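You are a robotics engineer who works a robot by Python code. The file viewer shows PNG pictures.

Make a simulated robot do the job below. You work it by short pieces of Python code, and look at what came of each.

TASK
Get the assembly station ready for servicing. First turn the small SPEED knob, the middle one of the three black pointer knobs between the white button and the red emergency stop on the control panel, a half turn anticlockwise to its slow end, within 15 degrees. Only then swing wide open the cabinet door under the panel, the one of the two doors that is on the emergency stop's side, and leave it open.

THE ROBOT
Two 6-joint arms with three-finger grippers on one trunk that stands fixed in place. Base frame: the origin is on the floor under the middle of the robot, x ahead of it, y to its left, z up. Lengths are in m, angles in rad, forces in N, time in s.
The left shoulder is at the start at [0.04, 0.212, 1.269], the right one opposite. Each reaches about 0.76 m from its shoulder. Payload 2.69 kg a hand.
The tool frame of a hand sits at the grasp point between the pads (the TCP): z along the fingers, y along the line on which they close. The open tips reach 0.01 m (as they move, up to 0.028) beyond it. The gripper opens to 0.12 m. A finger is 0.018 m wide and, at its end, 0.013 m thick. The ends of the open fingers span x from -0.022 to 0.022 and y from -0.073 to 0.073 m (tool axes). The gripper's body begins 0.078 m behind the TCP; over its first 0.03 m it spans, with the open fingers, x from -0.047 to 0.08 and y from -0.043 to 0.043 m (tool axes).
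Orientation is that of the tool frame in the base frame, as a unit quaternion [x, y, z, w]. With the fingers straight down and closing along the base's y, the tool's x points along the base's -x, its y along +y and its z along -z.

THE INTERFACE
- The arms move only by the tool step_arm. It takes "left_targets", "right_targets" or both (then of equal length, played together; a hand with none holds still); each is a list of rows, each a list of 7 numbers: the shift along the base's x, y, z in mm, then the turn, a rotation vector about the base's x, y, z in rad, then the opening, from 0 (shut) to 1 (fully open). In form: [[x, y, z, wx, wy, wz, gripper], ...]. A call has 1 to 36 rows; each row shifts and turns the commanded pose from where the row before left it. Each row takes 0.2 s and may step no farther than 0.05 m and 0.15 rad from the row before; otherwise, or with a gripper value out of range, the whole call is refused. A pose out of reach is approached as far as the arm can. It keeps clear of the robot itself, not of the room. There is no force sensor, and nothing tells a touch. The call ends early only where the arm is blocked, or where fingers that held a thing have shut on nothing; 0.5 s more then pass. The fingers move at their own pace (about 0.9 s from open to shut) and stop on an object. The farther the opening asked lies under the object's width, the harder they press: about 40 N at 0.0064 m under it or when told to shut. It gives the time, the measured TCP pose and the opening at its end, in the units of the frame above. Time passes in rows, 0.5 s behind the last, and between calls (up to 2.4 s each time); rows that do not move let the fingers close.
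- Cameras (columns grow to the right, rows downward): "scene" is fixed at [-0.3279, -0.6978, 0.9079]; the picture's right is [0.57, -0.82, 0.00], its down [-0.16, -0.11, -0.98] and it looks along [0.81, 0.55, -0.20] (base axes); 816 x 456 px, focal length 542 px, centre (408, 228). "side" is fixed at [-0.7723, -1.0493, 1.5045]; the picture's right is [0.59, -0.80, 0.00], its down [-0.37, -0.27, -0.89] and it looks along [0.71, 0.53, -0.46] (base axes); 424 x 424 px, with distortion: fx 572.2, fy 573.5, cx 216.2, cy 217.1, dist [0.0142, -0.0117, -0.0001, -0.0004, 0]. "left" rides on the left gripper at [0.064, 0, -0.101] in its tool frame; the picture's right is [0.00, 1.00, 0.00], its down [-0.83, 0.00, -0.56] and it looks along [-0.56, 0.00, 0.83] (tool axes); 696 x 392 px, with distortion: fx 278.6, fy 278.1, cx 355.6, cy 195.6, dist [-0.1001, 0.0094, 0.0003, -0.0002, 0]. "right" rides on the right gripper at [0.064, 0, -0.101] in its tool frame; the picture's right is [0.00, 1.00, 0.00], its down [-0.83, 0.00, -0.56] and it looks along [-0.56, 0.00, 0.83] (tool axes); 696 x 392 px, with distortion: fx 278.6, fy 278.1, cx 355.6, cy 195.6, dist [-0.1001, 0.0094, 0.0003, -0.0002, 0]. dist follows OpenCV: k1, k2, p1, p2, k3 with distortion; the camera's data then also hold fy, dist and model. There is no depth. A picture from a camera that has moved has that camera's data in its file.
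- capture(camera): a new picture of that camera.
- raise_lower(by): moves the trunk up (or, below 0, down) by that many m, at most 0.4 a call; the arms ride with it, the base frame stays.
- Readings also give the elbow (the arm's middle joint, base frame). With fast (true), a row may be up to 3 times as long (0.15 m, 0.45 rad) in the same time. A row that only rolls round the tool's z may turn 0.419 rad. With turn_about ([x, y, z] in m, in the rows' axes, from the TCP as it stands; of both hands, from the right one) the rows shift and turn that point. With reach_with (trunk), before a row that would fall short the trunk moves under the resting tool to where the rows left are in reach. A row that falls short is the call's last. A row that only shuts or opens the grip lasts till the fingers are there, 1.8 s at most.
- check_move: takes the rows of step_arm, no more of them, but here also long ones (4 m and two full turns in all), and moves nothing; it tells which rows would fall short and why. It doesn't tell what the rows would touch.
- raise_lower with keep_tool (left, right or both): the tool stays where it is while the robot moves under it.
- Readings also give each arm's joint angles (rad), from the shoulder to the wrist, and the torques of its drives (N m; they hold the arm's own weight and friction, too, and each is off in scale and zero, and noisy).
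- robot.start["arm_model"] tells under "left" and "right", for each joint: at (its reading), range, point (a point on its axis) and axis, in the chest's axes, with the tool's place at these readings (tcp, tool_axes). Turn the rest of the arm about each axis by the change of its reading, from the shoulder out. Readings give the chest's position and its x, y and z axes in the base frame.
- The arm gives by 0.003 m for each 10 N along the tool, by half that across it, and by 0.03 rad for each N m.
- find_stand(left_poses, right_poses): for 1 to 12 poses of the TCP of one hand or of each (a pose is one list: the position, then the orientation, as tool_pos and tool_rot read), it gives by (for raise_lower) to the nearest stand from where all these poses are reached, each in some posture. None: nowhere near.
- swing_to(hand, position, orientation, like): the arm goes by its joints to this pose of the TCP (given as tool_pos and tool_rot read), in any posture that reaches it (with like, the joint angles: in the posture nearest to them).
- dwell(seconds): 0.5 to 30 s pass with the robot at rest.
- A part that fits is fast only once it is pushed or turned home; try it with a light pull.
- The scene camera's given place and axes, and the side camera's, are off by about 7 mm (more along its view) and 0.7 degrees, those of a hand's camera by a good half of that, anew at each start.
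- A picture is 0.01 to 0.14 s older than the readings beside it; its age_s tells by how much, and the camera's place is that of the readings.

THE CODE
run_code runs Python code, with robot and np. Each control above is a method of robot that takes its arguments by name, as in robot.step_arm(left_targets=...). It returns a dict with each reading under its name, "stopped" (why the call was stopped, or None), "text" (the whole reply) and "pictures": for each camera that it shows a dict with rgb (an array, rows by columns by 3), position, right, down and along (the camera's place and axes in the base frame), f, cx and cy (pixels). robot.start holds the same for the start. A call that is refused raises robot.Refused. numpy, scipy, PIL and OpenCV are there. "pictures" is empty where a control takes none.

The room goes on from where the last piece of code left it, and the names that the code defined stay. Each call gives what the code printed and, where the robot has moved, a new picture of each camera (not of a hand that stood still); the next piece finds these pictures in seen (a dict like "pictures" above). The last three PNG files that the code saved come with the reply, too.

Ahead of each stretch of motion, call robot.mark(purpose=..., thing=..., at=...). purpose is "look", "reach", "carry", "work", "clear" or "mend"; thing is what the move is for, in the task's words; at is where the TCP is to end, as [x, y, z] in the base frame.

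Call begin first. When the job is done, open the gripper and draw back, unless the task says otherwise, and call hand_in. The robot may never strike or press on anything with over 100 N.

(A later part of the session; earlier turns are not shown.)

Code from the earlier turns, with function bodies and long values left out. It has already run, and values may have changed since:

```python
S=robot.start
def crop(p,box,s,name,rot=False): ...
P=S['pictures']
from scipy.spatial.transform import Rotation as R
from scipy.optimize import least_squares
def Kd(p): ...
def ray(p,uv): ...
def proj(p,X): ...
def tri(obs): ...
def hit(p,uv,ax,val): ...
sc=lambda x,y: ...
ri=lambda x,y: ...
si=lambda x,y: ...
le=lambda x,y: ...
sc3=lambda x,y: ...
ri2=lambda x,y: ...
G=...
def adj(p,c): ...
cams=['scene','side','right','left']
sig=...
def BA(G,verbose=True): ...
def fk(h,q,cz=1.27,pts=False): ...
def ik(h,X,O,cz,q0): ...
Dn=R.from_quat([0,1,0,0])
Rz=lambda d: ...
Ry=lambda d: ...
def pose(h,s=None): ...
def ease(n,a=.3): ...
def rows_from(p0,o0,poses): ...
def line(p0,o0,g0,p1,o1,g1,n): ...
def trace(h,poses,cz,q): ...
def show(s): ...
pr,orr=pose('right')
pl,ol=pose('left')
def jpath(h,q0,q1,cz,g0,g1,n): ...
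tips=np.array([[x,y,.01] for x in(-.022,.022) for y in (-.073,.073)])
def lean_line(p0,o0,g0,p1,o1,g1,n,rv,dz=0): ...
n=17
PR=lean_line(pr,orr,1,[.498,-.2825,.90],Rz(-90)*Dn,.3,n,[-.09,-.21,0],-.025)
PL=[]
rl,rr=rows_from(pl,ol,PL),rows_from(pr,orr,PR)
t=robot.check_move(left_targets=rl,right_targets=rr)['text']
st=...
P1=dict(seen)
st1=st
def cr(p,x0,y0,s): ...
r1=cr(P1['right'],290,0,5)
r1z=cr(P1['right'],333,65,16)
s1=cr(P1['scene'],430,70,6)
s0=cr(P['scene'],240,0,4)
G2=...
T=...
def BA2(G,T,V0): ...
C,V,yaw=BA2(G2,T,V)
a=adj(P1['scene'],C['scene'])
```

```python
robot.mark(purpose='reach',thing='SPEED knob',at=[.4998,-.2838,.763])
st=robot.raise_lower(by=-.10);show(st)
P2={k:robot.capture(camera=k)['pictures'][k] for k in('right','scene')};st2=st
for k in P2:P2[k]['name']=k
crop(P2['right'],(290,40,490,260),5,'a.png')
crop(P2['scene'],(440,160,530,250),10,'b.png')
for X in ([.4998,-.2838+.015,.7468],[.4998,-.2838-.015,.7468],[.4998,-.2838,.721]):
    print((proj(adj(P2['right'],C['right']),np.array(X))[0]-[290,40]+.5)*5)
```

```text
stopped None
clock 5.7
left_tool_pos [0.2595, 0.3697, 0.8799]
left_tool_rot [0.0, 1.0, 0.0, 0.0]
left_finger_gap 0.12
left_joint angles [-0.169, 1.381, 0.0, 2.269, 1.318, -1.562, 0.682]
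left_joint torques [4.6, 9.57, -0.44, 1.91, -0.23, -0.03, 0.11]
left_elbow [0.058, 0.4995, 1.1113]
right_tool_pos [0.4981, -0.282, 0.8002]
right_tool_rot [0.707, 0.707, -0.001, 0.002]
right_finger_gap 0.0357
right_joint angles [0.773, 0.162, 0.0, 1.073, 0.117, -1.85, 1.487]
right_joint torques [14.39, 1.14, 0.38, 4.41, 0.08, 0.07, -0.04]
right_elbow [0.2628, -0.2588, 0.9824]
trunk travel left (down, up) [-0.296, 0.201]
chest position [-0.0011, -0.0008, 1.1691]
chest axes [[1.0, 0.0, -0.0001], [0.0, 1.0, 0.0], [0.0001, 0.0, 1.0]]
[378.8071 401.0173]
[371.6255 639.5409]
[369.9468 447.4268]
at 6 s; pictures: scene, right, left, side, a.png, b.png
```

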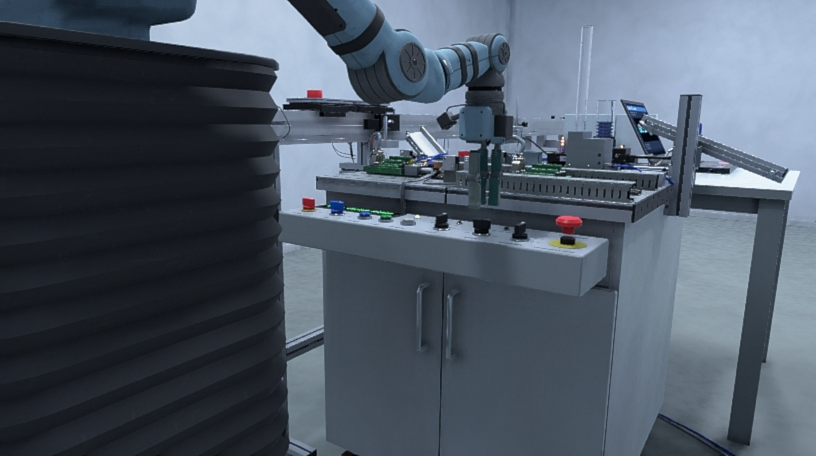

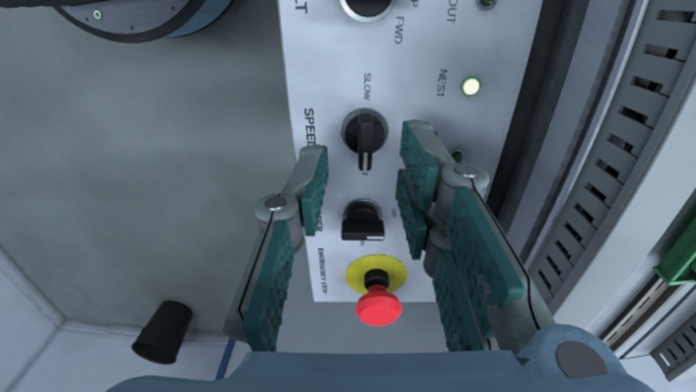

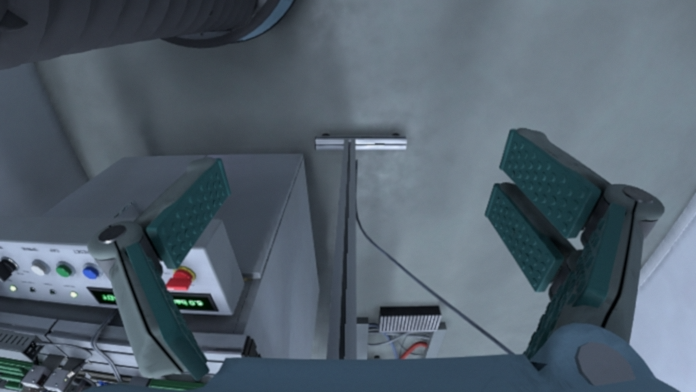

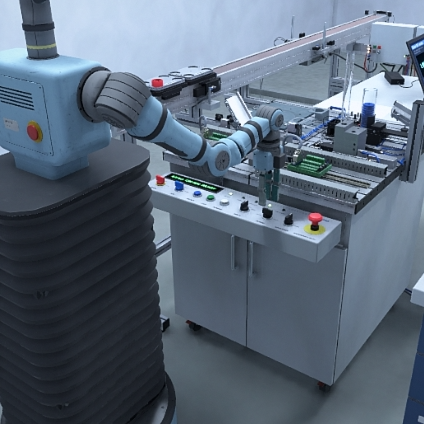

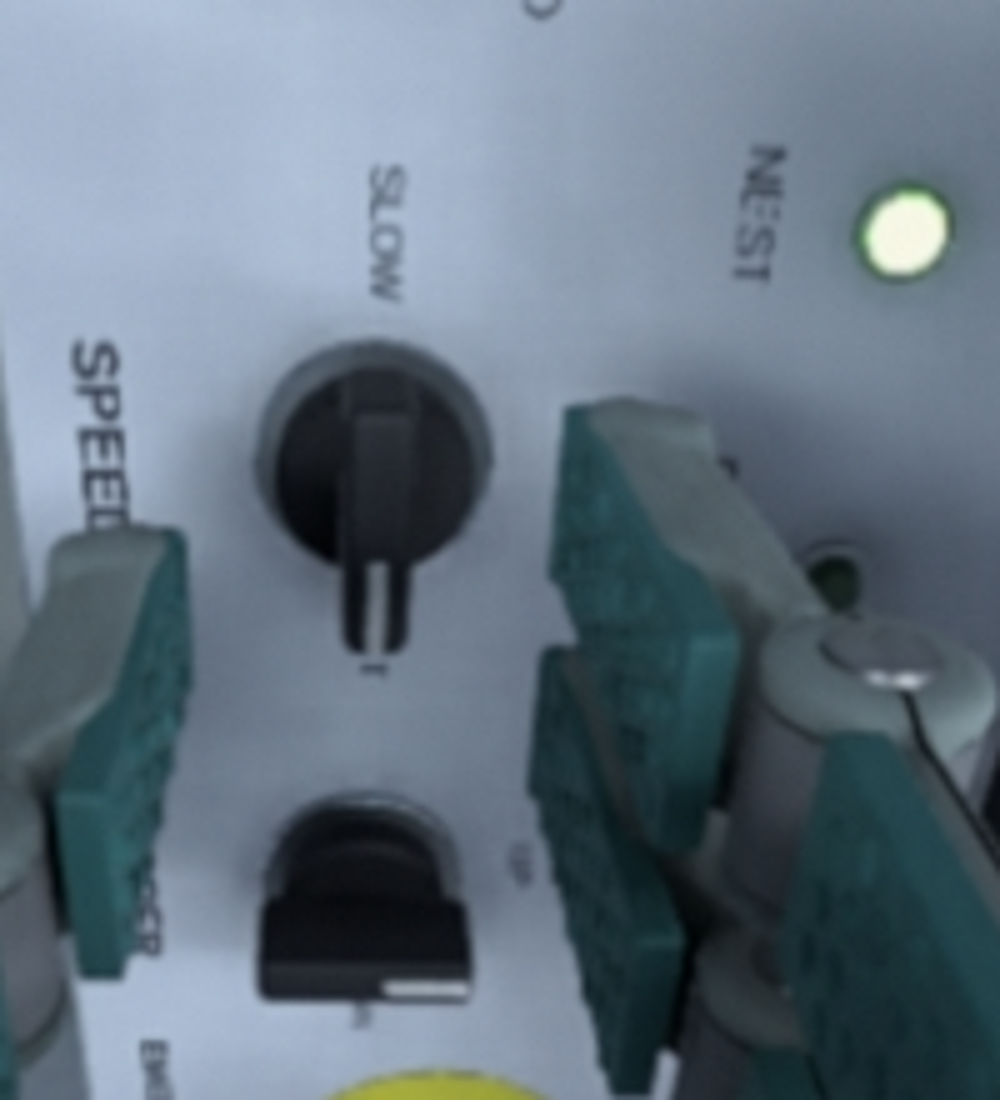

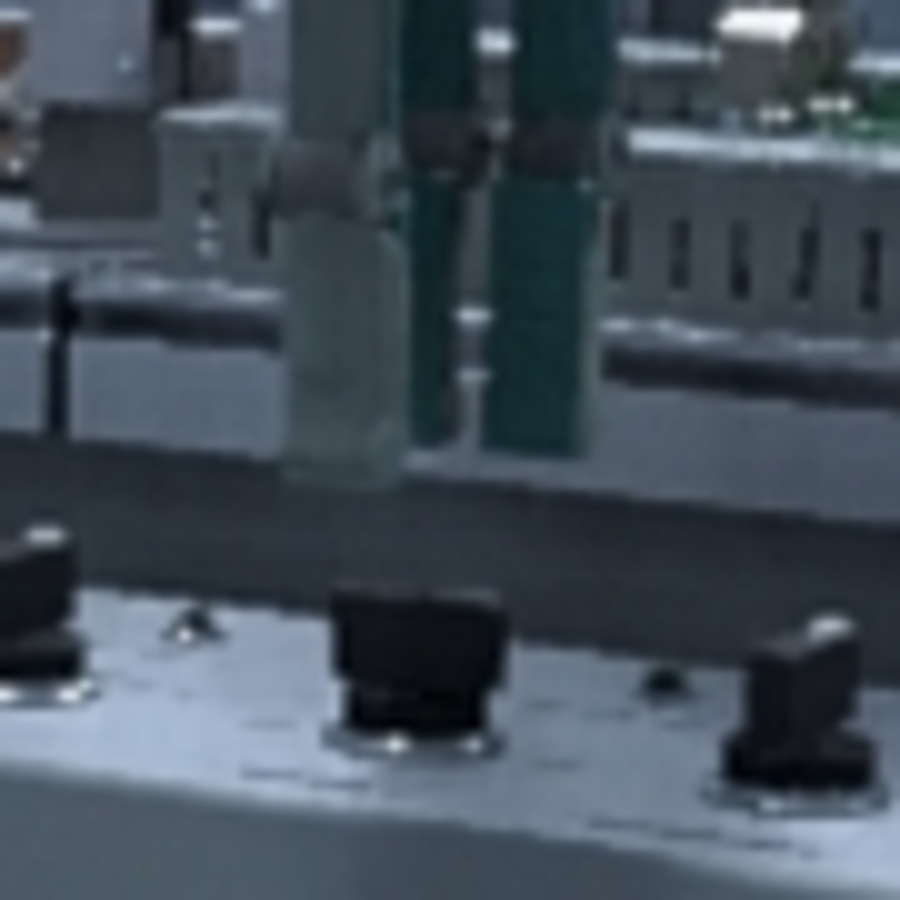

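```python
K=np.array([.5001,-.2845,.7645])
p,o=pose('right')
rr=rows_from(p,o,line(p,o,.3,K,Rz(-90.15)*Dn,.2,5))+[[0,0,0,0,0,0,0.]]
robot.mark(purpose='reach',thing='SPEED knob',at=K.tolist())
st=robot.step_arm(right_targets=rr);show(st)
def snap(*ks):
    d={k:robot.capture(camera=k)['pictures'][k] for k in ks}
    for k in d:d[k]['name']=k
    return d
P3=snap('right','scene')
crop(P3['right'],(290,40,490,260),5,'a.png')
crop(P3['scene'],(440,160,530,250),10,'b.png')
p,o=pose('right')
print(robot.check_move(right_targets=[[0,0,0,0,0,np.pi/12,0]]*12)['text'])
```

```text
stopped None
clock 7.7
left_tool_pos [0.2597, 0.3699, 0.8795]
left_tool_rot [0.0, 1.0, 0.0, 0.0]
left_finger_gap 0.12
left_joint angles [-0.171, 1.381, 0.0, 2.267, 1.316, -1.56, 0.682]
left_joint torques [4.94, 9.9, -0.47, 2.71, -0.13, -0.03, 0.12]
left_elbow [0.058, 0.4995, 1.1113]
right_tool_pos [0.4994, -0.2837, 0.7635]
right_tool_rot [0.708, 0.707, 0.001, -0.001]
right_finger_gap 0.0085
right_joint angles [0.766, 0.161, 0.0, 0.932, 0.117, -1.705, 1.478]
right_joint torques [13.95, 1.6, -0.05, 4.59, 0.07, -0.44, -0.03]
right_elbow [0.2613, -0.2581, 0.9784]
right joints allow a turn about the tool's z of [1.396, -4.363]
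trunk travel left (down, up) [-0.296, 0.201]
chest position [-0.0008, -0.0007, 1.1692]
chest axes [[1.0, 0.0001, -0.0004], [-0.0001, 1.0, -0.0001], [0.0004, 0.0001, 1.0]]
every row is in reach
at 8 s; pictures: scene, right, side, a.png, b.png
```

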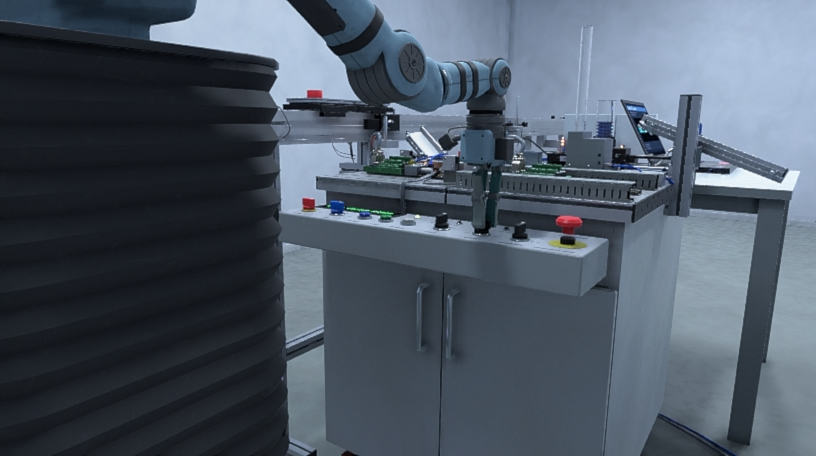

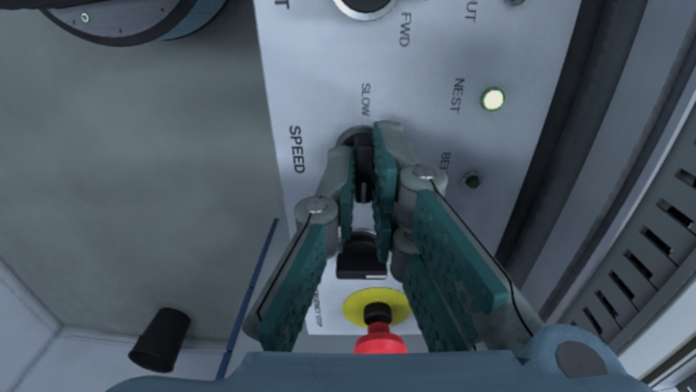

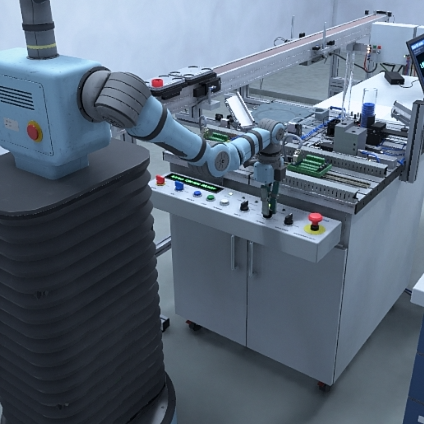

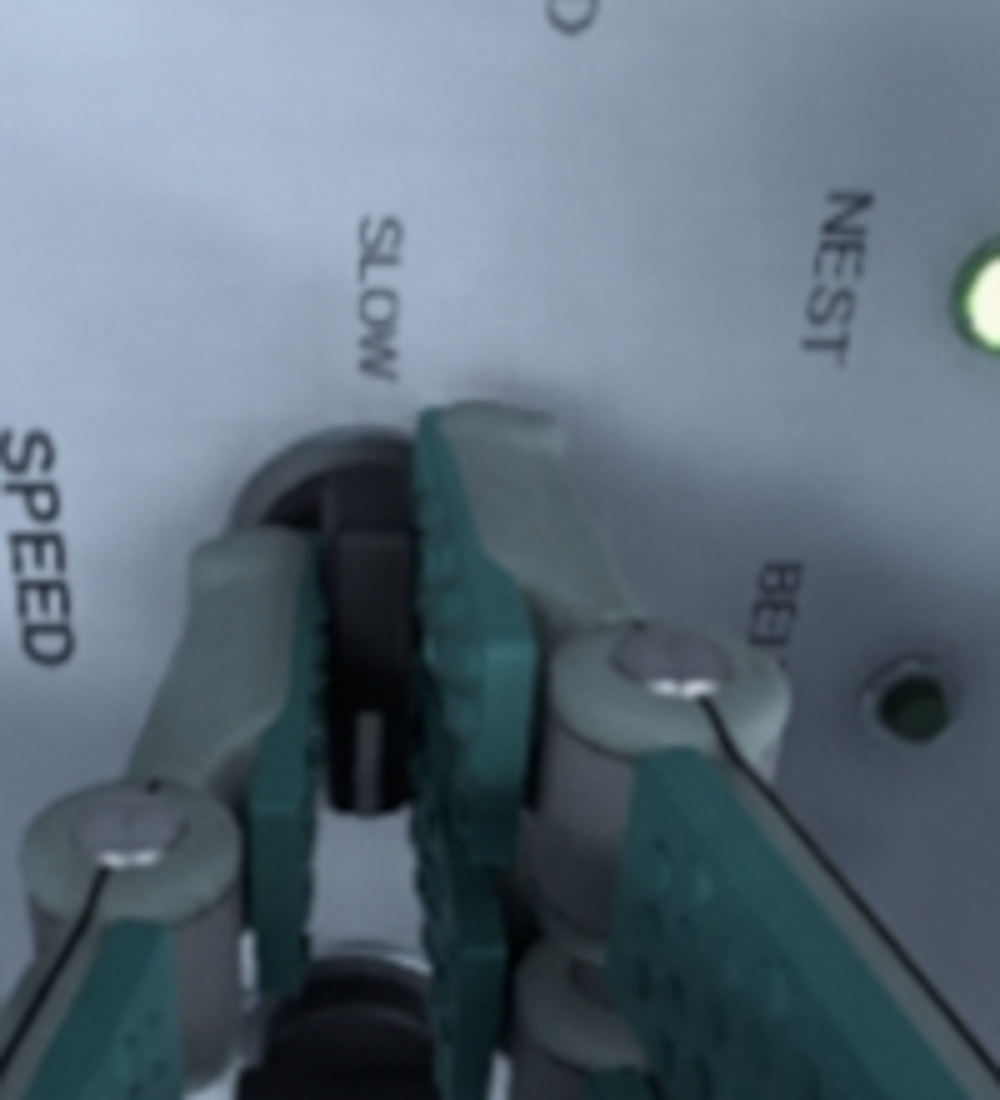

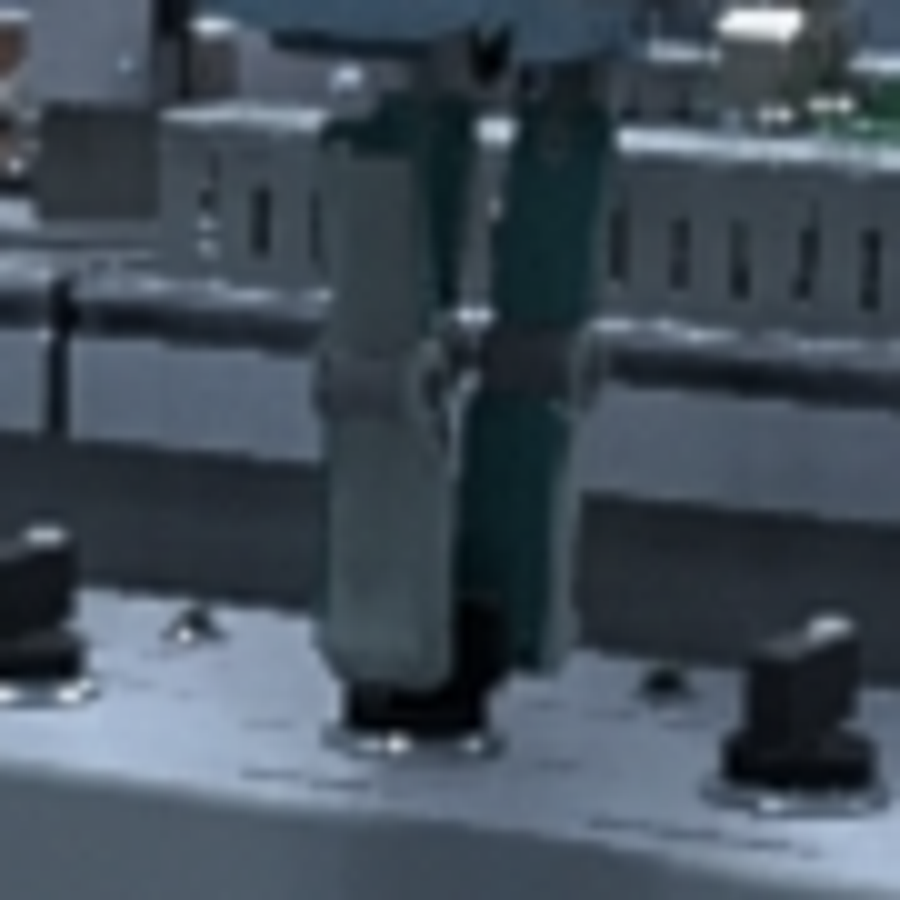

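```python
robot.mark(purpose='work',thing='SPEED knob',at=K.tolist())
d=np.diff(np.r_[0,ease(15,.25)])*np.radians(179)
st=robot.step_arm(right_targets=[[0,0,0,0,0,float(a),0.] for a in d]);show(st)
P4=snap('right','scene')
crop(P4['right'],(260,40,480,260),5,'a.png')
crop(P4['scene'],(440,160,530,250),10,'b.png')
```

```text
stopped None
clock 11.1
left_tool_pos [0.2595, 0.3693, 0.8798]
left_tool_rot [0.0, 1.0, 0.0, 0.0]
left_finger_gap 0.12
left_joint angles [-0.173, 1.382, 0.0, 2.269, 1.318, -1.559, 0.682]
left_joint torques [5.35, 9.45, -0.33, 2.45, -0.14, -0.14, 0.16]
left_elbow [0.058, 0.4995, 1.1113]
right_tool_pos [0.4997, -0.286, 0.7639]
right_tool_rot [-0.7, 0.714, 0.0, -0.001]
right_finger_gap 0.0085
right_joint angles [0.768, 0.159, 0.0, 0.93, 0.112, -1.703, -1.648]
right_joint torques [15.82, -0.69, 0.16, 5.2, 0.82, -0.02, -0.11]
right_elbow [0.2613, -0.2581, 0.9784]
right joints allow a turn about the tool's z of [4.538, -1.222]
trunk travel left (down, up) [-0.296, 0.201]
chest position [-0.0006, -0.0019, 1.1685]
chest axes [[1.0, -0.0002, -0.0001], [0.0002, 1.0, 0.0007], [0.0001, -0.0007, 1.0]]
at 11 s; pictures: scene, right, side, a.png, b.png
```

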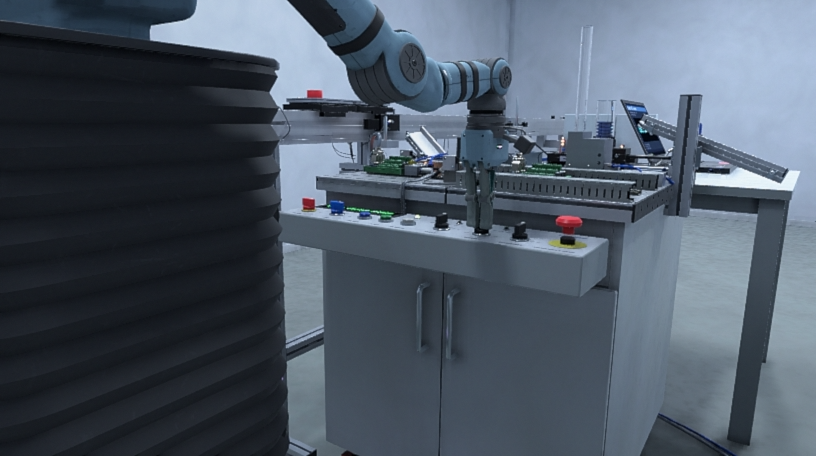

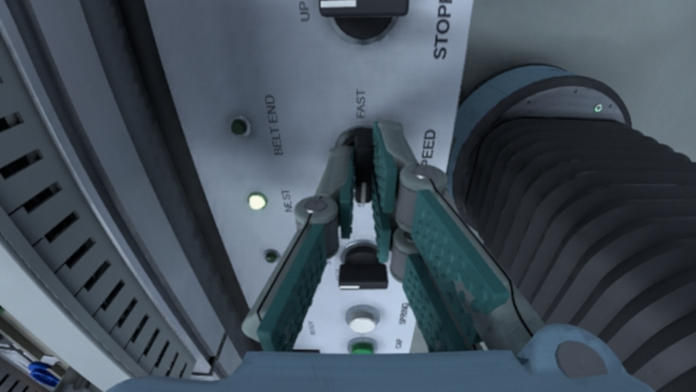

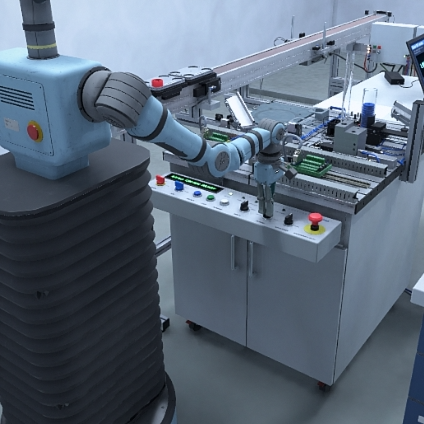

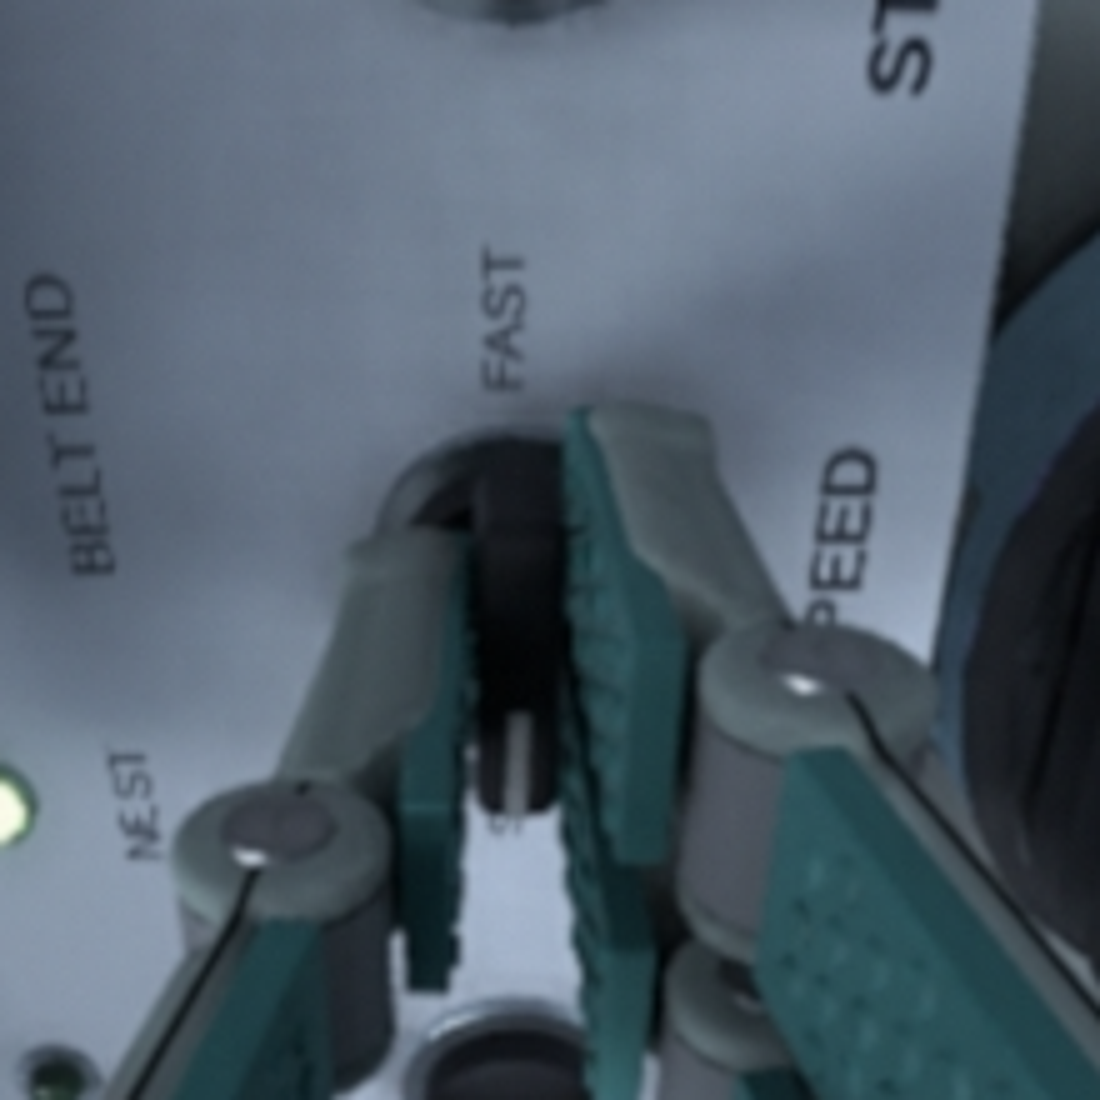

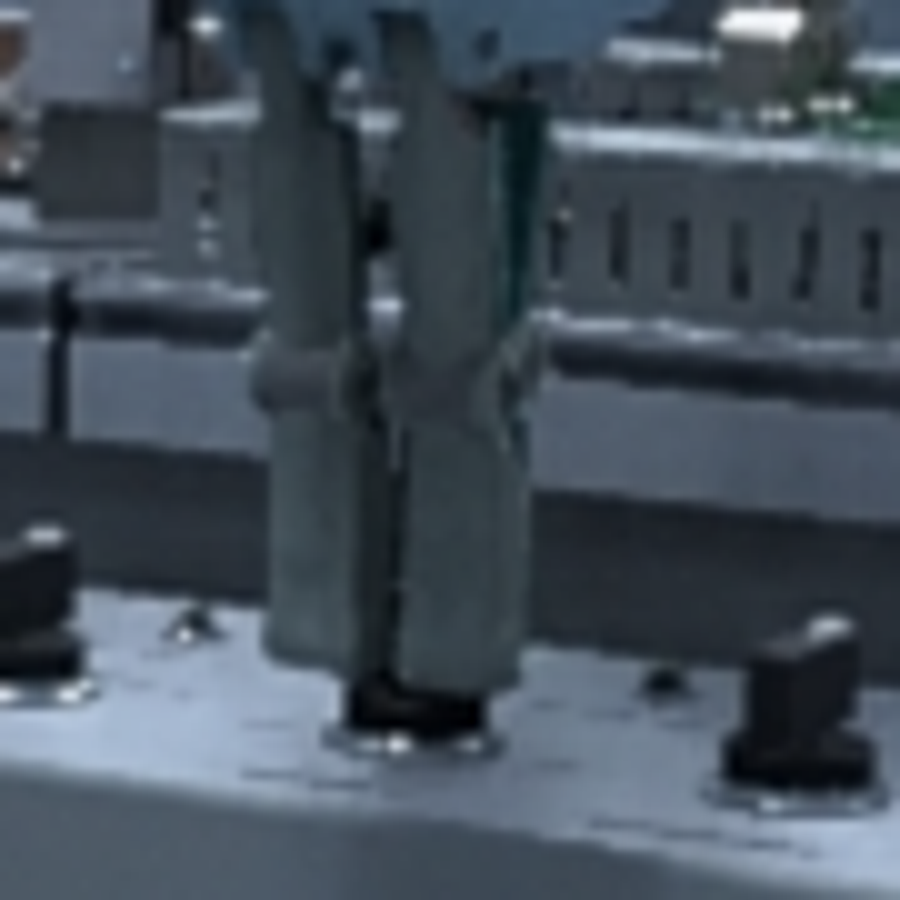

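```python
A={k:adj(P[k],C[k]) for k in cams}
def Odoor(yaw,pitch): return Rz(yaw)*Ry(-(90-pitch))*Dn
H=np.array([.610,-.489]);B0=np.array([.563,-.187]);zg=.505
def bar(th,H=H,B0=B0):
    c,s=np.cos(np.radians(th)),np.sin(np.radians(th));return np.r_[H+np.array([[c,-s],[s,c]])@(B0-H),zg]
for pitch in (20,30):
  for y0,y1 in((0,25),(15,25)):
    print('pitch',pitch,'yaw',y0,y1)
    o=Odoor(y0,pitch);zt=o.apply([0,0,1]);hz=Rz(y0).apply([1,0,0])
    ps=[(bar(0)-hz*d,o,0) for d in(.18,.1)]+[(bar(th),Odoor(y0+(y1-y0)*th/100,pitch),0) for th in range(0,101,20)]
    trace('right',ps,.876,[0,.1,0,1.6,0,-.5,0])
# column outline
for uv in [(430/3,345/3),(40/3,492/3),(340/3,308/3),(250/3,440/3)]:
    print([hit(A['side'],np.array(uv),2,z).round(3) for z in(1.07,1.1,1.13)])
```

```text
pitch 20 yaw 0 25
[ 0.383 -0.187  0.505] [-0.46 -0.12  0.    2.05  0.04 -0.38 -0.15] 0.0 elb [-0.063 -0.177  0.603] wr [ 0.176 -0.187  0.58 ]
[ 0.463 -0.187  0.505] [-0.18 -0.1   0.    1.85 -0.04 -0.45 -0.06] 0.0 elb [ 0.016 -0.183  0.584] wr [ 0.256 -0.187  0.58 ]
[ 0.563 -0.187  0.505] [ 0.17 -0.07  0.    1.47 -0.09 -0.41  0.02] 0.0 elb [ 0.116 -0.191  0.592] wr [ 0.356 -0.187  0.58 ]
[ 0.463 -0.221  0.505] [-0.18  0.11  0.    1.85  0.23 -0.45 -0.13] 0.0 elb [ 0.016 -0.243  0.584] wr [ 0.256 -0.239  0.58 ]
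[ 0.38  -0.288  0.505] [-0.49  0.52  0.    1.96  0.38 -0.21  0.08] 0.0 elb [-0.055 -0.356  0.638] wr [ 0.176 -0.324  0.58 ]
[ 0.325 -0.379  0.505] [-0.77  0.96  0.    1.79  0.68  0.28  0.12] 0.0 elb [-0.057 -0.452  0.737] wr [ 0.125 -0.432  0.58 ]
[ 0.304 -0.483  0.505] [-0.74  1.11  0.    1.31  0.24  0.74  0.7 ] 0.0 elb [-0.028 -0.474  0.76 ] wr [ 0.11  -0.554  0.58 ]
[ 0.321 -0.588  0.505] [ 0.14  0.99  0.    0.21 -0.65  1.45  1.04] 0.0183 elb [ 0.089 -0.457  0.72 ] wr [ 0.129 -0.656  0.592]
pitch 20 yaw 15 25
[ 0.389 -0.234  0.505] [-0.42  0.35  0.    1.99  0.67 -0.34 -0.38] 0.0 elb [-0.048 -0.311  0.613] wr [ 0.189 -0.287  0.58 ]
[ 0.466 -0.213  0.505] [-0.14  0.21  0.    1.8   0.66 -0.48 -0.48] 0.0 elb [ 0.026 -0.272  0.588] wr [ 0.266 -0.266  0.58 ]
[ 0.563 -0.187  0.505] [ 0.19  0.08  0.    1.43  0.65 -0.49 -0.62] 0.0 elb [ 0.123 -0.236  0.595] wr [ 0.363 -0.241  0.58 ]
[ 0.463 -0.221  0.505] [-0.15  0.26  0.    1.79  0.77 -0.47 -0.55] 0.0 elb [ 0.024 -0.288  0.592] wr [ 0.264 -0.282  0.58 ]
[ 0.38  -0.288  0.505] [-0.47  0.63  0.    1.89  1.31 -0.2  -0.78] 0.0 elb [-0.044 -0.384  0.652] wr [ 0.184 -0.355  0.58 ]
[ 0.325 -0.379  0.505] [-0.75  1.    0.    1.71  0.3   0.36  0.49] 0.0 elb [-0.047 -0.458  0.741] wr [ 0.132 -0.453  0.58 ]
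[ 0.304 -0.483  0.505] [-0.69  1.09  0.    1.24  0.12  0.81  0.79] 0.0 elb [-0.024 -0.472  0.755] wr [ 0.114 -0.564  0.58 ]
[ 0.321 -0.588  0.505] [ 0.14  0.99  0.    0.21 -0.65  1.45  1.04] 0.0183 elb [ 0.089 -0.457  0.72 ] wr [ 0.129 -0.656  0.592]
pitch 30 yaw 0 25
[ 0.383 -0.187  0.505] [-0.4  -0.14  0.    2.16 -0.03 -0.71 -0.12] 0.0 elb [-0.047 -0.172  0.598] wr [ 0.192 -0.187  0.615]
[ 0.463 -0.187  0.505] [-0.12 -0.11  0.    1.93 -0.06 -0.77 -0.05] 0.0 elb [ 0.034 -0.181  0.583] wr [ 0.272 -0.187  0.615]
[ 0.563 -0.187  0.505] [ 0.23 -0.08  0.    1.53 -0.08 -0.71  0.  ] 0.0 elb [ 0.132 -0.19   0.598] wr [ 0.372 -0.187  0.615]
[ 0.463 -0.221  0.505] [-0.11  0.11  0.    1.93  0.17 -0.77 -0.06] 0.0 elb [ 0.034 -0.244  0.584] wr [ 0.272 -0.238  0.615]
[ 0.38  -0.288  0.505] [-0.45  0.57  0.    2.08  0.35 -0.52  0.18] 0.0 elb [-0.042 -0.37   0.642] wr [ 0.192 -0.321  0.615]
[ 0.325 -0.379  0.505] [-0.84  1.14  0.    1.92 -1.5  -0.17  2.45] 0.0 elb [-0.033 -0.478  0.774] wr [ 0.141 -0.428  0.615]
[ 0.304 -0.483  0.505] [-1.15  1.47  0.    1.69 -1.84 -0.58  3.  ] 0.0409 elb [ 0.025 -0.504  0.839] wr [ 0.123 -0.502  0.62 ]
[ 0.321 -0.588  0.505] [-1.15  1.53  0.    1.53 -1.81 -0.6   3.  ] 0.113 elb [ 0.04  -0.505  0.846] wr [ 0.135 -0.542  0.628]
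pitch 30 yaw 15 25
[ 0.389 -0.234  0.505] [-0.37  0.37  0.    2.1   0.46 -0.65 -0.13] 0.0 elb [-0.033 -0.318  0.611] wr [ 0.205 -0.283  0.615]
[ 0.466 -0.213  0.505] [-0.08  0.21  0.    1.89  0.46 -0.77 -0.28] 0.0 elb [ 0.043 -0.272  0.588] wr [ 0.282 -0.262  0.615]
[ 0.563 -0.187  0.505] [ 0.25  0.07  0.    1.5   0.41 -0.75 -0.39] 0.0 elb [ 0.139 -0.233  0.6  ] wr [ 0.379 -0.236  0.615]
[ 0.463 -0.221  0.505] [-0.09  0.27  0.    1.88  0.54 -0.76 -0.31] 0.0 elb [ 0.041 -0.289  0.592] wr [ 0.28  -0.277  0.615]
[ 0.38  -0.288  0.505] [-0.44  0.69  0.    2.01  0.74 -0.43 -0.14] 0.0 elb [-0.032 -0.398  0.66 ] wr [ 0.199 -0.35   0.615]
[ 0.325 -0.379  0.505] [-0.83  1.18  0.    1.85  0.8   0.17  0.13] 0.0 elb [-0.024 -0.483  0.781] wr [ 0.147 -0.447  0.615]
[ 0.304 -0.483  0.505] [-0.89  1.31  0.    1.41  0.37  0.62  0.69] 0.0 elb [-0.003 -0.495  0.806] wr [ 0.129 -0.557  0.615]
[ 0.321 -0.588  0.505] [ 0.21  1.02  0.    0.21 -0.86  1.4   1.12] 0.0016 elb [ 0.099 -0.462  0.733] wr [ 0.147 -0.667  0.616]
[array([ 0.216, -0.093,  1.07 ]), array([ 0.148, -0.159,  1.1  ]), array([ 0.08 , -0.225,  1.13 ])]
[array([-0.161, -0.089,  1.07 ]), array([-0.203, -0.155,  1.1  ]), array([-0.245, -0.221,  1.13 ])]
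[array([0.25 , 0.045, 1.07 ]), array([ 0.18 , -0.031,  1.1  ]), array([ 0.109, -0.106,  1.13 ])]
[array([-0.016, -0.133,  1.07 ]), array([-0.068, -0.197,  1.1  ]), array([-0.121, -0.26 ,  1.13 ])]
at 11 s; pictures: none, as the robot has not moved
```

```python
zg=.515
out=[]
for pitch in (5,12,20,28):
  for y0 in (10,20,30):
    for y1 in (10,20,30):
        q=np.array([.2,.1,0,1.45,.7,-.5,-.6]);Q=[];E=[]
        for th in range(0,96,5):
            o=Odoor(y0+(y1-y0)*th/95,pitch)
            q,e=ik('right',bar(th)-.008*o.apply([0,0,1]),o,.876,q);Q.append(q);E.append(e)
        Q=np.array(Q)
        print(pitch,y0,y1,'err %.4f min|q6| %.2f maxdq %.2f'%(max(E),abs(Q[:,5]).min(),abs(np.diff(Q,axis=0)).max()),Q[0].round(2),Q[-1].round(2))
```

```text
5 10 10 err 0.1002 min|q6| 0.15 maxdq 0.99 [ 0.13  0.04  0.    1.33  1.74 -0.18 -1.72] [ 0.12  0.85  0.    0.03  2.86 -1.55 -2.28]
5 10 20 err 0.0766 min|q6| 0.18 maxdq 0.41 [ 0.13  0.04  0.    1.33  1.74 -0.18 -1.72] [ 0.02  0.9   0.    0.21  2.84 -1.55 -2.23]
5 10 30 err 0.0548 min|q6| 0.18 maxdq 0.27 [ 0.13  0.04  0.    1.33  1.74 -0.18 -1.72] [ 0.05  0.93  0.    0.21  2.72 -1.63 -2.2 ]
5 20 10 err 0.0893 min|q6| 0.27 maxdq 0.87 [ 0.17  0.14  0.    1.26  1.81 -0.39 -1.72] [ 0.12  0.85  0.    0.03  2.86 -1.55 -2.28]
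5 20 20 err 0.0658 min|q6| 0.33 maxdq 0.30 [ 0.17  0.14  0.    1.26  1.81 -0.39 -1.72] [ 0.02  0.9   0.    0.21  2.84 -1.55 -2.23]
5 20 30 err 0.0429 min|q6| 0.38 maxdq 0.32 [ 0.17  0.14  0.    1.26  1.81 -0.39 -1.72] [ 0.05  0.93  0.    0.21  2.72 -1.63 -2.2 ]
5 30 10 err 0.0784 min|q6| 0.40 maxdq 0.87 [ 0.25  0.21  0.    1.13  1.89 -0.62 -1.77] [ 0.12  0.85  0.    0.03  2.86 -1.55 -2.28]
5 30 20 err 0.0551 min|q6| 0.47 maxdq 0.25 [ 0.25  0.21  0.    1.13  1.89 -0.62 -1.77] [ 0.02  0.9   0.    0.21  2.84 -1.55 -2.23]
5 30 30 err 0.0375 min|q6| 0.54 maxdq 0.35 [ 0.25  0.21  0.    1.13  1.89 -0.62 -1.77] [ 0.05  0.93  0.    0.21  2.72 -1.63 -2.2 ]
12 10 10 err 0.0940 min|q6| 0.01 maxdq 1.93 [ 0.13  0.04  0.    1.45  0.73 -0.28 -0.71] [ 0.14  0.89  0.    0.03  2.76 -1.5  -2.23]
12 10 20 err 0.0719 min|q6| 0.09 maxdq 1.00 [ 0.13  0.04  0.    1.45  0.73 -0.28 -0.71] [-0.07  0.94  0.    0.36  2.82 -1.42 -2.16]
12 10 30 err 0.0523 min|q6| 0.16 maxdq 0.64 [ 0.13  0.04  0.    1.45  0.73 -0.28 -0.71] [ 0.08  0.97  0.    0.21  2.61 -1.59 -2.17]
12 20 10 err 0.0863 min|q6| 0.12 maxdq 0.73 [ 0.17  0.14  0.    1.38  1.22 -0.42 -1.13] [ 0.    0.89  0.    0.23  2.86 -1.4  -2.2 ]
12 20 20 err 0.0633 min|q6| 0.21 maxdq 0.50 [ 0.17  0.14  0.    1.38  1.22 -0.42 -1.13] [-0.07  0.94  0.    0.36  2.82 -1.42 -2.16]
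12 20 30 err 0.0429 min|q6| 0.29 maxdq 0.42 [ 0.17  0.14  0.    1.38  1.22 -0.42 -1.13] [ 0.08  0.97  0.    0.21  2.61 -1.59 -2.17]
12 30 10 err 0.0782 min|q6| 0.24 maxdq 0.41 [ 0.24  0.22  0.    1.26  1.51 -0.6  -1.38] [ 0.    0.89  0.    0.23  2.86 -1.4  -2.2 ]
12 30 20 err 0.0549 min|q6| 0.34 maxdq 0.33 [ 0.24  0.22  0.    1.26  1.51 -0.6  -1.38] [-0.07  0.94  0.    0.36  2.82 -1.42 -2.16]
12 30 30 err 0.0335 min|q6| 0.43 maxdq 0.44 [ 0.24  0.22  0.    1.26  1.51 -0.6  -1.38] [ 0.08  0.97  0.    0.21  2.61 -1.59 -2.17]
20 10 10 err 0.0661 min|q6| 0.14 maxdq 0.96 [ 0.15  0.04  0.    1.55  0.38 -0.5  -0.37] [-1.15  1.41  0.    1.58 -1.72 -0.76  3.  ]
20 10 20 err 0.0000 min|q6| 0.06 maxdq 0.99 [ 0.15  0.04  0.    1.55  0.38 -0.5  -0.37] [-0.39  1.06  0.    0.77 -0.16  1.11  1.03]
20 10 30 err 0.0474 min|q6| 0.06 maxdq 1.00 [ 0.15  0.04  0.    1.55  0.38 -0.5  -0.37] [ 0.12  1.    0.    0.21  2.47 -1.55 -2.12]
20 20 10 err 0.0000 min|q6| 0.05 maxdq 0.99 [ 0.19  0.14  0.    1.48  0.8  -0.57 -0.71] [-0.69  1.14  0.    1.09  0.32  0.8   0.79]
20 20 20 err 0.0595 min|q6| 0.07 maxdq 0.88 [ 0.19  0.14  0.    1.48  0.8  -0.57 -0.71] [-0.26  1.03  0.    0.63  2.86 -1.2  -2.08]
20 20 30 err 0.0404 min|q6| 0.18 maxdq 0.70 [ 0.19  0.14  0.    1.48  0.8  -0.57 -0.71] [ 0.12  1.    0.    0.21  2.47 -1.55 -2.12]
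20 30 10 err 0.0731 min|q6| 0.09 maxdq 0.75 [ 0.25  0.23  0.    1.37  1.14 -0.69 -1.  ] [-0.19  0.98  0.    0.56  2.86 -1.14 -2.07]
20 30 20 err 0.0529 min|q6| 0.19 maxdq 0.60 [ 0.25  0.23  0.    1.37  1.14 -0.69 -1.  ] [-0.26  1.03  0.    0.63  2.86 -1.2  -2.08]
20 30 30 err 0.0333 min|q6| 0.31 maxdq 0.44 [ 0.25  0.23  0.    1.37  1.14 -0.69 -1.  ] [ 0.12  1.    0.    0.21  2.47 -1.55 -2.12]
28 10 10 err 0.0594 min|q6| 0.27 maxdq 0.68 [ 0.2   0.03  0.    1.6   0.26 -0.74 -0.25] [-1.15  1.47  0.    1.57 -1.67 -0.66  3.  ]
28 10 20 err 0.0885 min|q6| 0.17 maxdq 1.11 [ 0.2   0.03  0.    1.6   0.26 -0.74 -0.25] [-1.15  1.48  0.    1.57 -1.8  -0.65  3.  ]
28 10 30 err 0.0004 min|q6| 0.05 maxdq 1.20 [ 0.2   0.03  0.    1.6   0.26 -0.74 -0.25] [-0.13  1.08  0.    0.55 -0.58  1.32  1.15]
28 20 10 err 0.0594 min|q6| 0.18 maxdq 0.96 [ 0.23  0.13  0.    1.54  0.59 -0.77 -0.5 ] [-1.15  1.47  0.    1.57 -1.67 -0.66  3.  ]
28 20 20 err 0.0885 min|q6| 0.06 maxdq 1.75 [ 0.23  0.13  0.    1.54  0.59 -0.77 -0.5 ] [-1.15  1.48  0.    1.57 -1.8  -0.65  3.  ]
28 20 30 err 0.0386 min|q6| 0.07 maxdq 1.26 [ 0.23  0.13  0.    1.54  0.59 -0.77 -0.5 ] [-0.13  1.08  0.    0.55  2.56 -1.32 -1.99]
28 30 10 err 0.0594 min|q6| 0.07 maxdq 1.49 [ 0.29  0.22  0.    1.44  0.88 -0.84 -0.77] [-1.15  1.47  0.    1.57 -1.67 -0.66  3.  ]
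28 30 20 err 0.0490 min|q6| 0.05 maxdq 1.15 [ 0.29  0.22  0.    1.44  0.88 -0.84 -0.77] [-0.4   1.13  0.    0.83  2.86 -1.02 -1.98]
28 30 30 err 0.0330 min|q6| 0.19 maxdq 0.79 [ 0.29  0.22  0.    1.44  0.88 -0.84 -0.77] [-0.13  1.08  0.    0.55  2.56 -1.32 -1.99]
at 11 s; pictures: none, as the robot has not moved
```

```python
p,o=pose('right');dz=np.array([0,0,1.169-.876])
for pitch in (20,28):
  for y0 in (10,20,30,40):
    od=Odoor(y0,pitch);hz=Rz(y0).apply([1,0,0])
    ps=[(bar(0)+dz-hz*d,od,.4) for d in (0.0,.05,.10,.15,.2)]
    t=robot.check_move(right_targets=rows_from(p,o,ps))['text']
    print(pitch,y0,t[:260])
    trace('right',[ps[0],ps[2],ps[4]],1.169,[.2,.1,0,1.45,.7,-.5,-.6])
```

```text
20 10 every row is in reach
[ 0.563 -0.187  0.808] [ 0.18  0.03  0.    1.5   0.39 -0.49 -0.38] 0.0 elb [ 0.119 -0.221  0.886] wr [ 0.359 -0.223  0.883]
[ 0.465 -0.204  0.808] [-0.16  0.11  0.    1.87  0.39 -0.51 -0.29] 0.0 elb [ 0.02  -0.245  0.877] wr [ 0.261 -0.24   0.883]
[ 0.366 -0.222  0.808] [-0.51  0.24  0.    2.11  0.35 -0.37 -0.15] 0.0 elb [-0.076 -0.281  0.907] wr [ 0.162 -0.258  0.883]
20 20 every row is in reach
[ 0.563 -0.187  0.808] [ 0.21  0.13  0.    1.44  0.81 -0.56 -0.73] 0.0 elb [ 0.128 -0.25   0.891] wr [ 0.368 -0.258  0.883]
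[ 0.469 -0.221  0.808] [-0.12  0.3   0.    1.79  0.86 -0.52 -0.6 ] 0.0 elb [ 0.034 -0.299  0.888] wr [ 0.274 -0.292  0.883]
[ 0.375 -0.255  0.808] [-0.48  0.55  0.    1.99  0.97 -0.27 -0.52] 0.0 elb [-0.052 -0.364  0.934] wr [ 0.18  -0.326  0.883]
20 30 every row is in reach
[ 0.563 -0.187  0.808] [ 0.28  0.21  0.    1.33  1.14 -0.68 -1.03] 0.0 elb [ 0.144 -0.273  0.901] wr [ 0.384 -0.291  0.883]
[ 0.476 -0.237  0.808] [-0.04  0.44  0.    1.64  1.33 -0.61 -0.97] 0.0 elb [ 0.057 -0.336  0.903] wr [ 0.297 -0.341  0.883]
[ 0.39  -0.287  0.808] [-0.39  0.73  0.    1.79  1.87 -0.38 -1.29] 0.0 elb [-0.018 -0.408  0.957] wr [ 0.21  -0.391  0.883]
20 40 every row is in reach
[ 0.563 -0.187  0.808] [ 0.37  0.27  0.    1.16  1.37 -0.85 -1.28] 0.0 elb [ 0.168 -0.289  0.916] wr [ 0.404 -0.32   0.883]
[ 0.486 -0.251  0.808] [ 0.09  0.51  0.    1.42  1.62 -0.81 -1.28] 0.0 elb [ 0.092 -0.354  0.916] wr [ 0.328 -0.384  0.883]
[ 0.41  -0.316  0.808] [-0.2   0.78  0.    1.51  2.11 -0.72 -1.55] 0.0 elb [ 0.025 -0.419  0.96 ] wr [ 0.251 -0.449  0.883]
28 10 every row is in reach
[ 0.563 -0.187  0.808] [ 0.22  0.03  0.    1.55  0.26 -0.72 -0.26] 0.0 elb [ 0.132 -0.22   0.89 ] wr [ 0.371 -0.221  0.911]
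[ 0.465 -0.204  0.808] [-0.11  0.11  0.    1.94  0.29 -0.76 -0.19] 0.0 elb [ 0.035 -0.245  0.877] wr [ 0.273 -0.238  0.911]
[ 0.366 -0.222  0.808] [-0.47  0.25  0.    2.2   0.26 -0.63 -0.04] 0.0 elb [-0.064 -0.285  0.904] wr [ 0.174 -0.256  0.911]
28 20 every row is in reach
[ 0.563 -0.187  0.808] [ 0.26  0.12  0.    1.5   0.59 -0.76 -0.53] 0.0 elb [ 0.14  -0.248  0.895] wr [ 0.38  -0.254  0.911]
[ 0.469 -0.221  0.808] [-0.07  0.31  0.    1.86  0.66 -0.74 -0.38] 0.0 elb [ 0.047 -0.3    0.888] wr [ 0.286 -0.288  0.911]
[ 0.375 -0.255  0.808] [-0.45  0.58  0.    2.09  0.66 -0.49 -0.16] 0.0 elb [-0.041 -0.374  0.937] wr [ 0.192 -0.322  0.911]
28 30 every row is in reach
[ 0.563 -0.187  0.808] [ 0.31  0.2   0.    1.4   0.88 -0.83 -0.79] 0.0 elb [ 0.155 -0.271  0.904] wr [ 0.394 -0.284  0.911]
[ 0.476 -0.237  0.808] [-0.    0.44  0.    1.72  1.05 -0.76 -0.69] 0.0 elb [ 0.068 -0.338  0.904] wr [ 0.308 -0.334  0.911]
[ 0.39  -0.287  0.808] [-0.37  0.78  0.    1.89  1.37 -0.45 -0.74] 0.0 elb [-0.01  -0.419  0.966] wr [ 0.221 -0.384  0.911]
28 40 every row is in reach
[ 0.563 -0.187  0.808] [ 0.4   0.26  0.    1.25  1.11 -0.94 -1.04] 0.0 elb [ 0.175 -0.286  0.918] wr [ 0.414 -0.312  0.911]
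[ 0.486 -0.251  0.808] [ 0.12  0.51  0.    1.51  1.36 -0.89 -1.02] 0.0 elb [ 0.098 -0.356  0.919] wr [ 0.337 -0.376  0.911]
[ 0.41  -0.316  0.808] [-0.2   0.83  0.    1.62  1.83 -0.7  -1.23] 0.0 elb [ 0.028 -0.428  0.97 ] wr [ 0.261 -0.441  0.911]
at 11 s; pictures: scene, side
```

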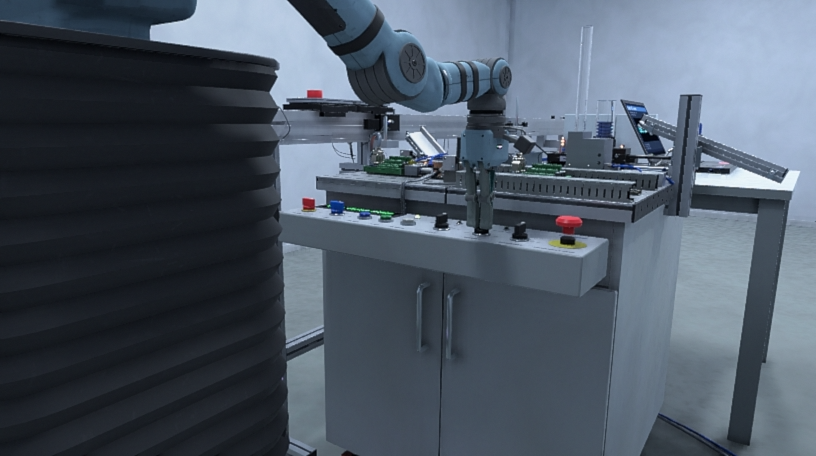

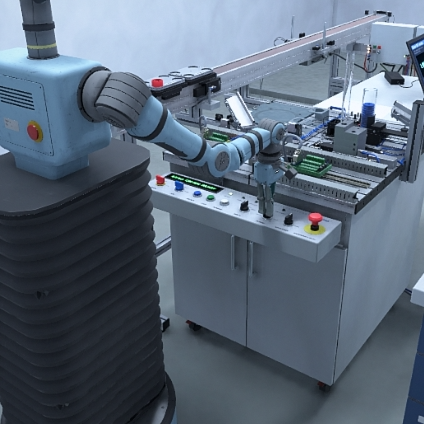

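```python
crop(seen['side'],(0,100,180,260),6,'a.png');crop(seen['scene'],(0,0,320,120),4,'b.png')
pts=[(340,308),(385,316),(412,326),(429,347),(415,372),(330,410),(250,440),(130,482),(60,493),(5,486)]
spts=[(10,23),(100,35),(200,48),(250,55),(272,59)]
def sdf(X,cx,a,b,r):
    d=np.abs(np.array([X[0]-cx,X[1]]))-[a-r,b-r];return np.linalg.norm(np.maximum(d,0))+min(d.max(),0)-r
def res(x):
    r=[sdf(hit(A['side'],np.array(u)/3,2,x[4]),*x[:4]) for u in pts]
    r+=[.2*sdf(hit(A['scene'],np.array(u,float),2,x[4]-.1),*x[:4]) for u in spts]
    o_,v=ray(A['scene'],np.array([278.,64]));r.append(min(sdf(o_+v*t,*x[:4]) for t in np.linspace(.5,1,200)))
    return r
s=least_squares(res,[0,.17,.15,.06,1.08]);print(s.x,s.fun);COL=s.x[:4]
```

```text
[-0.0001  0.2069  0.1742  0.112   1.0888] [-0.0006  0.0035 -0.0014 -0.0064 -0.0022  0.0015 -0.0013  0.0019  0.0056 -0.0055  0.0025  0.0002 -0.001  -0.002  -0.0002  0.005 ]
at 11 s; pictures: a.png, b.png
```

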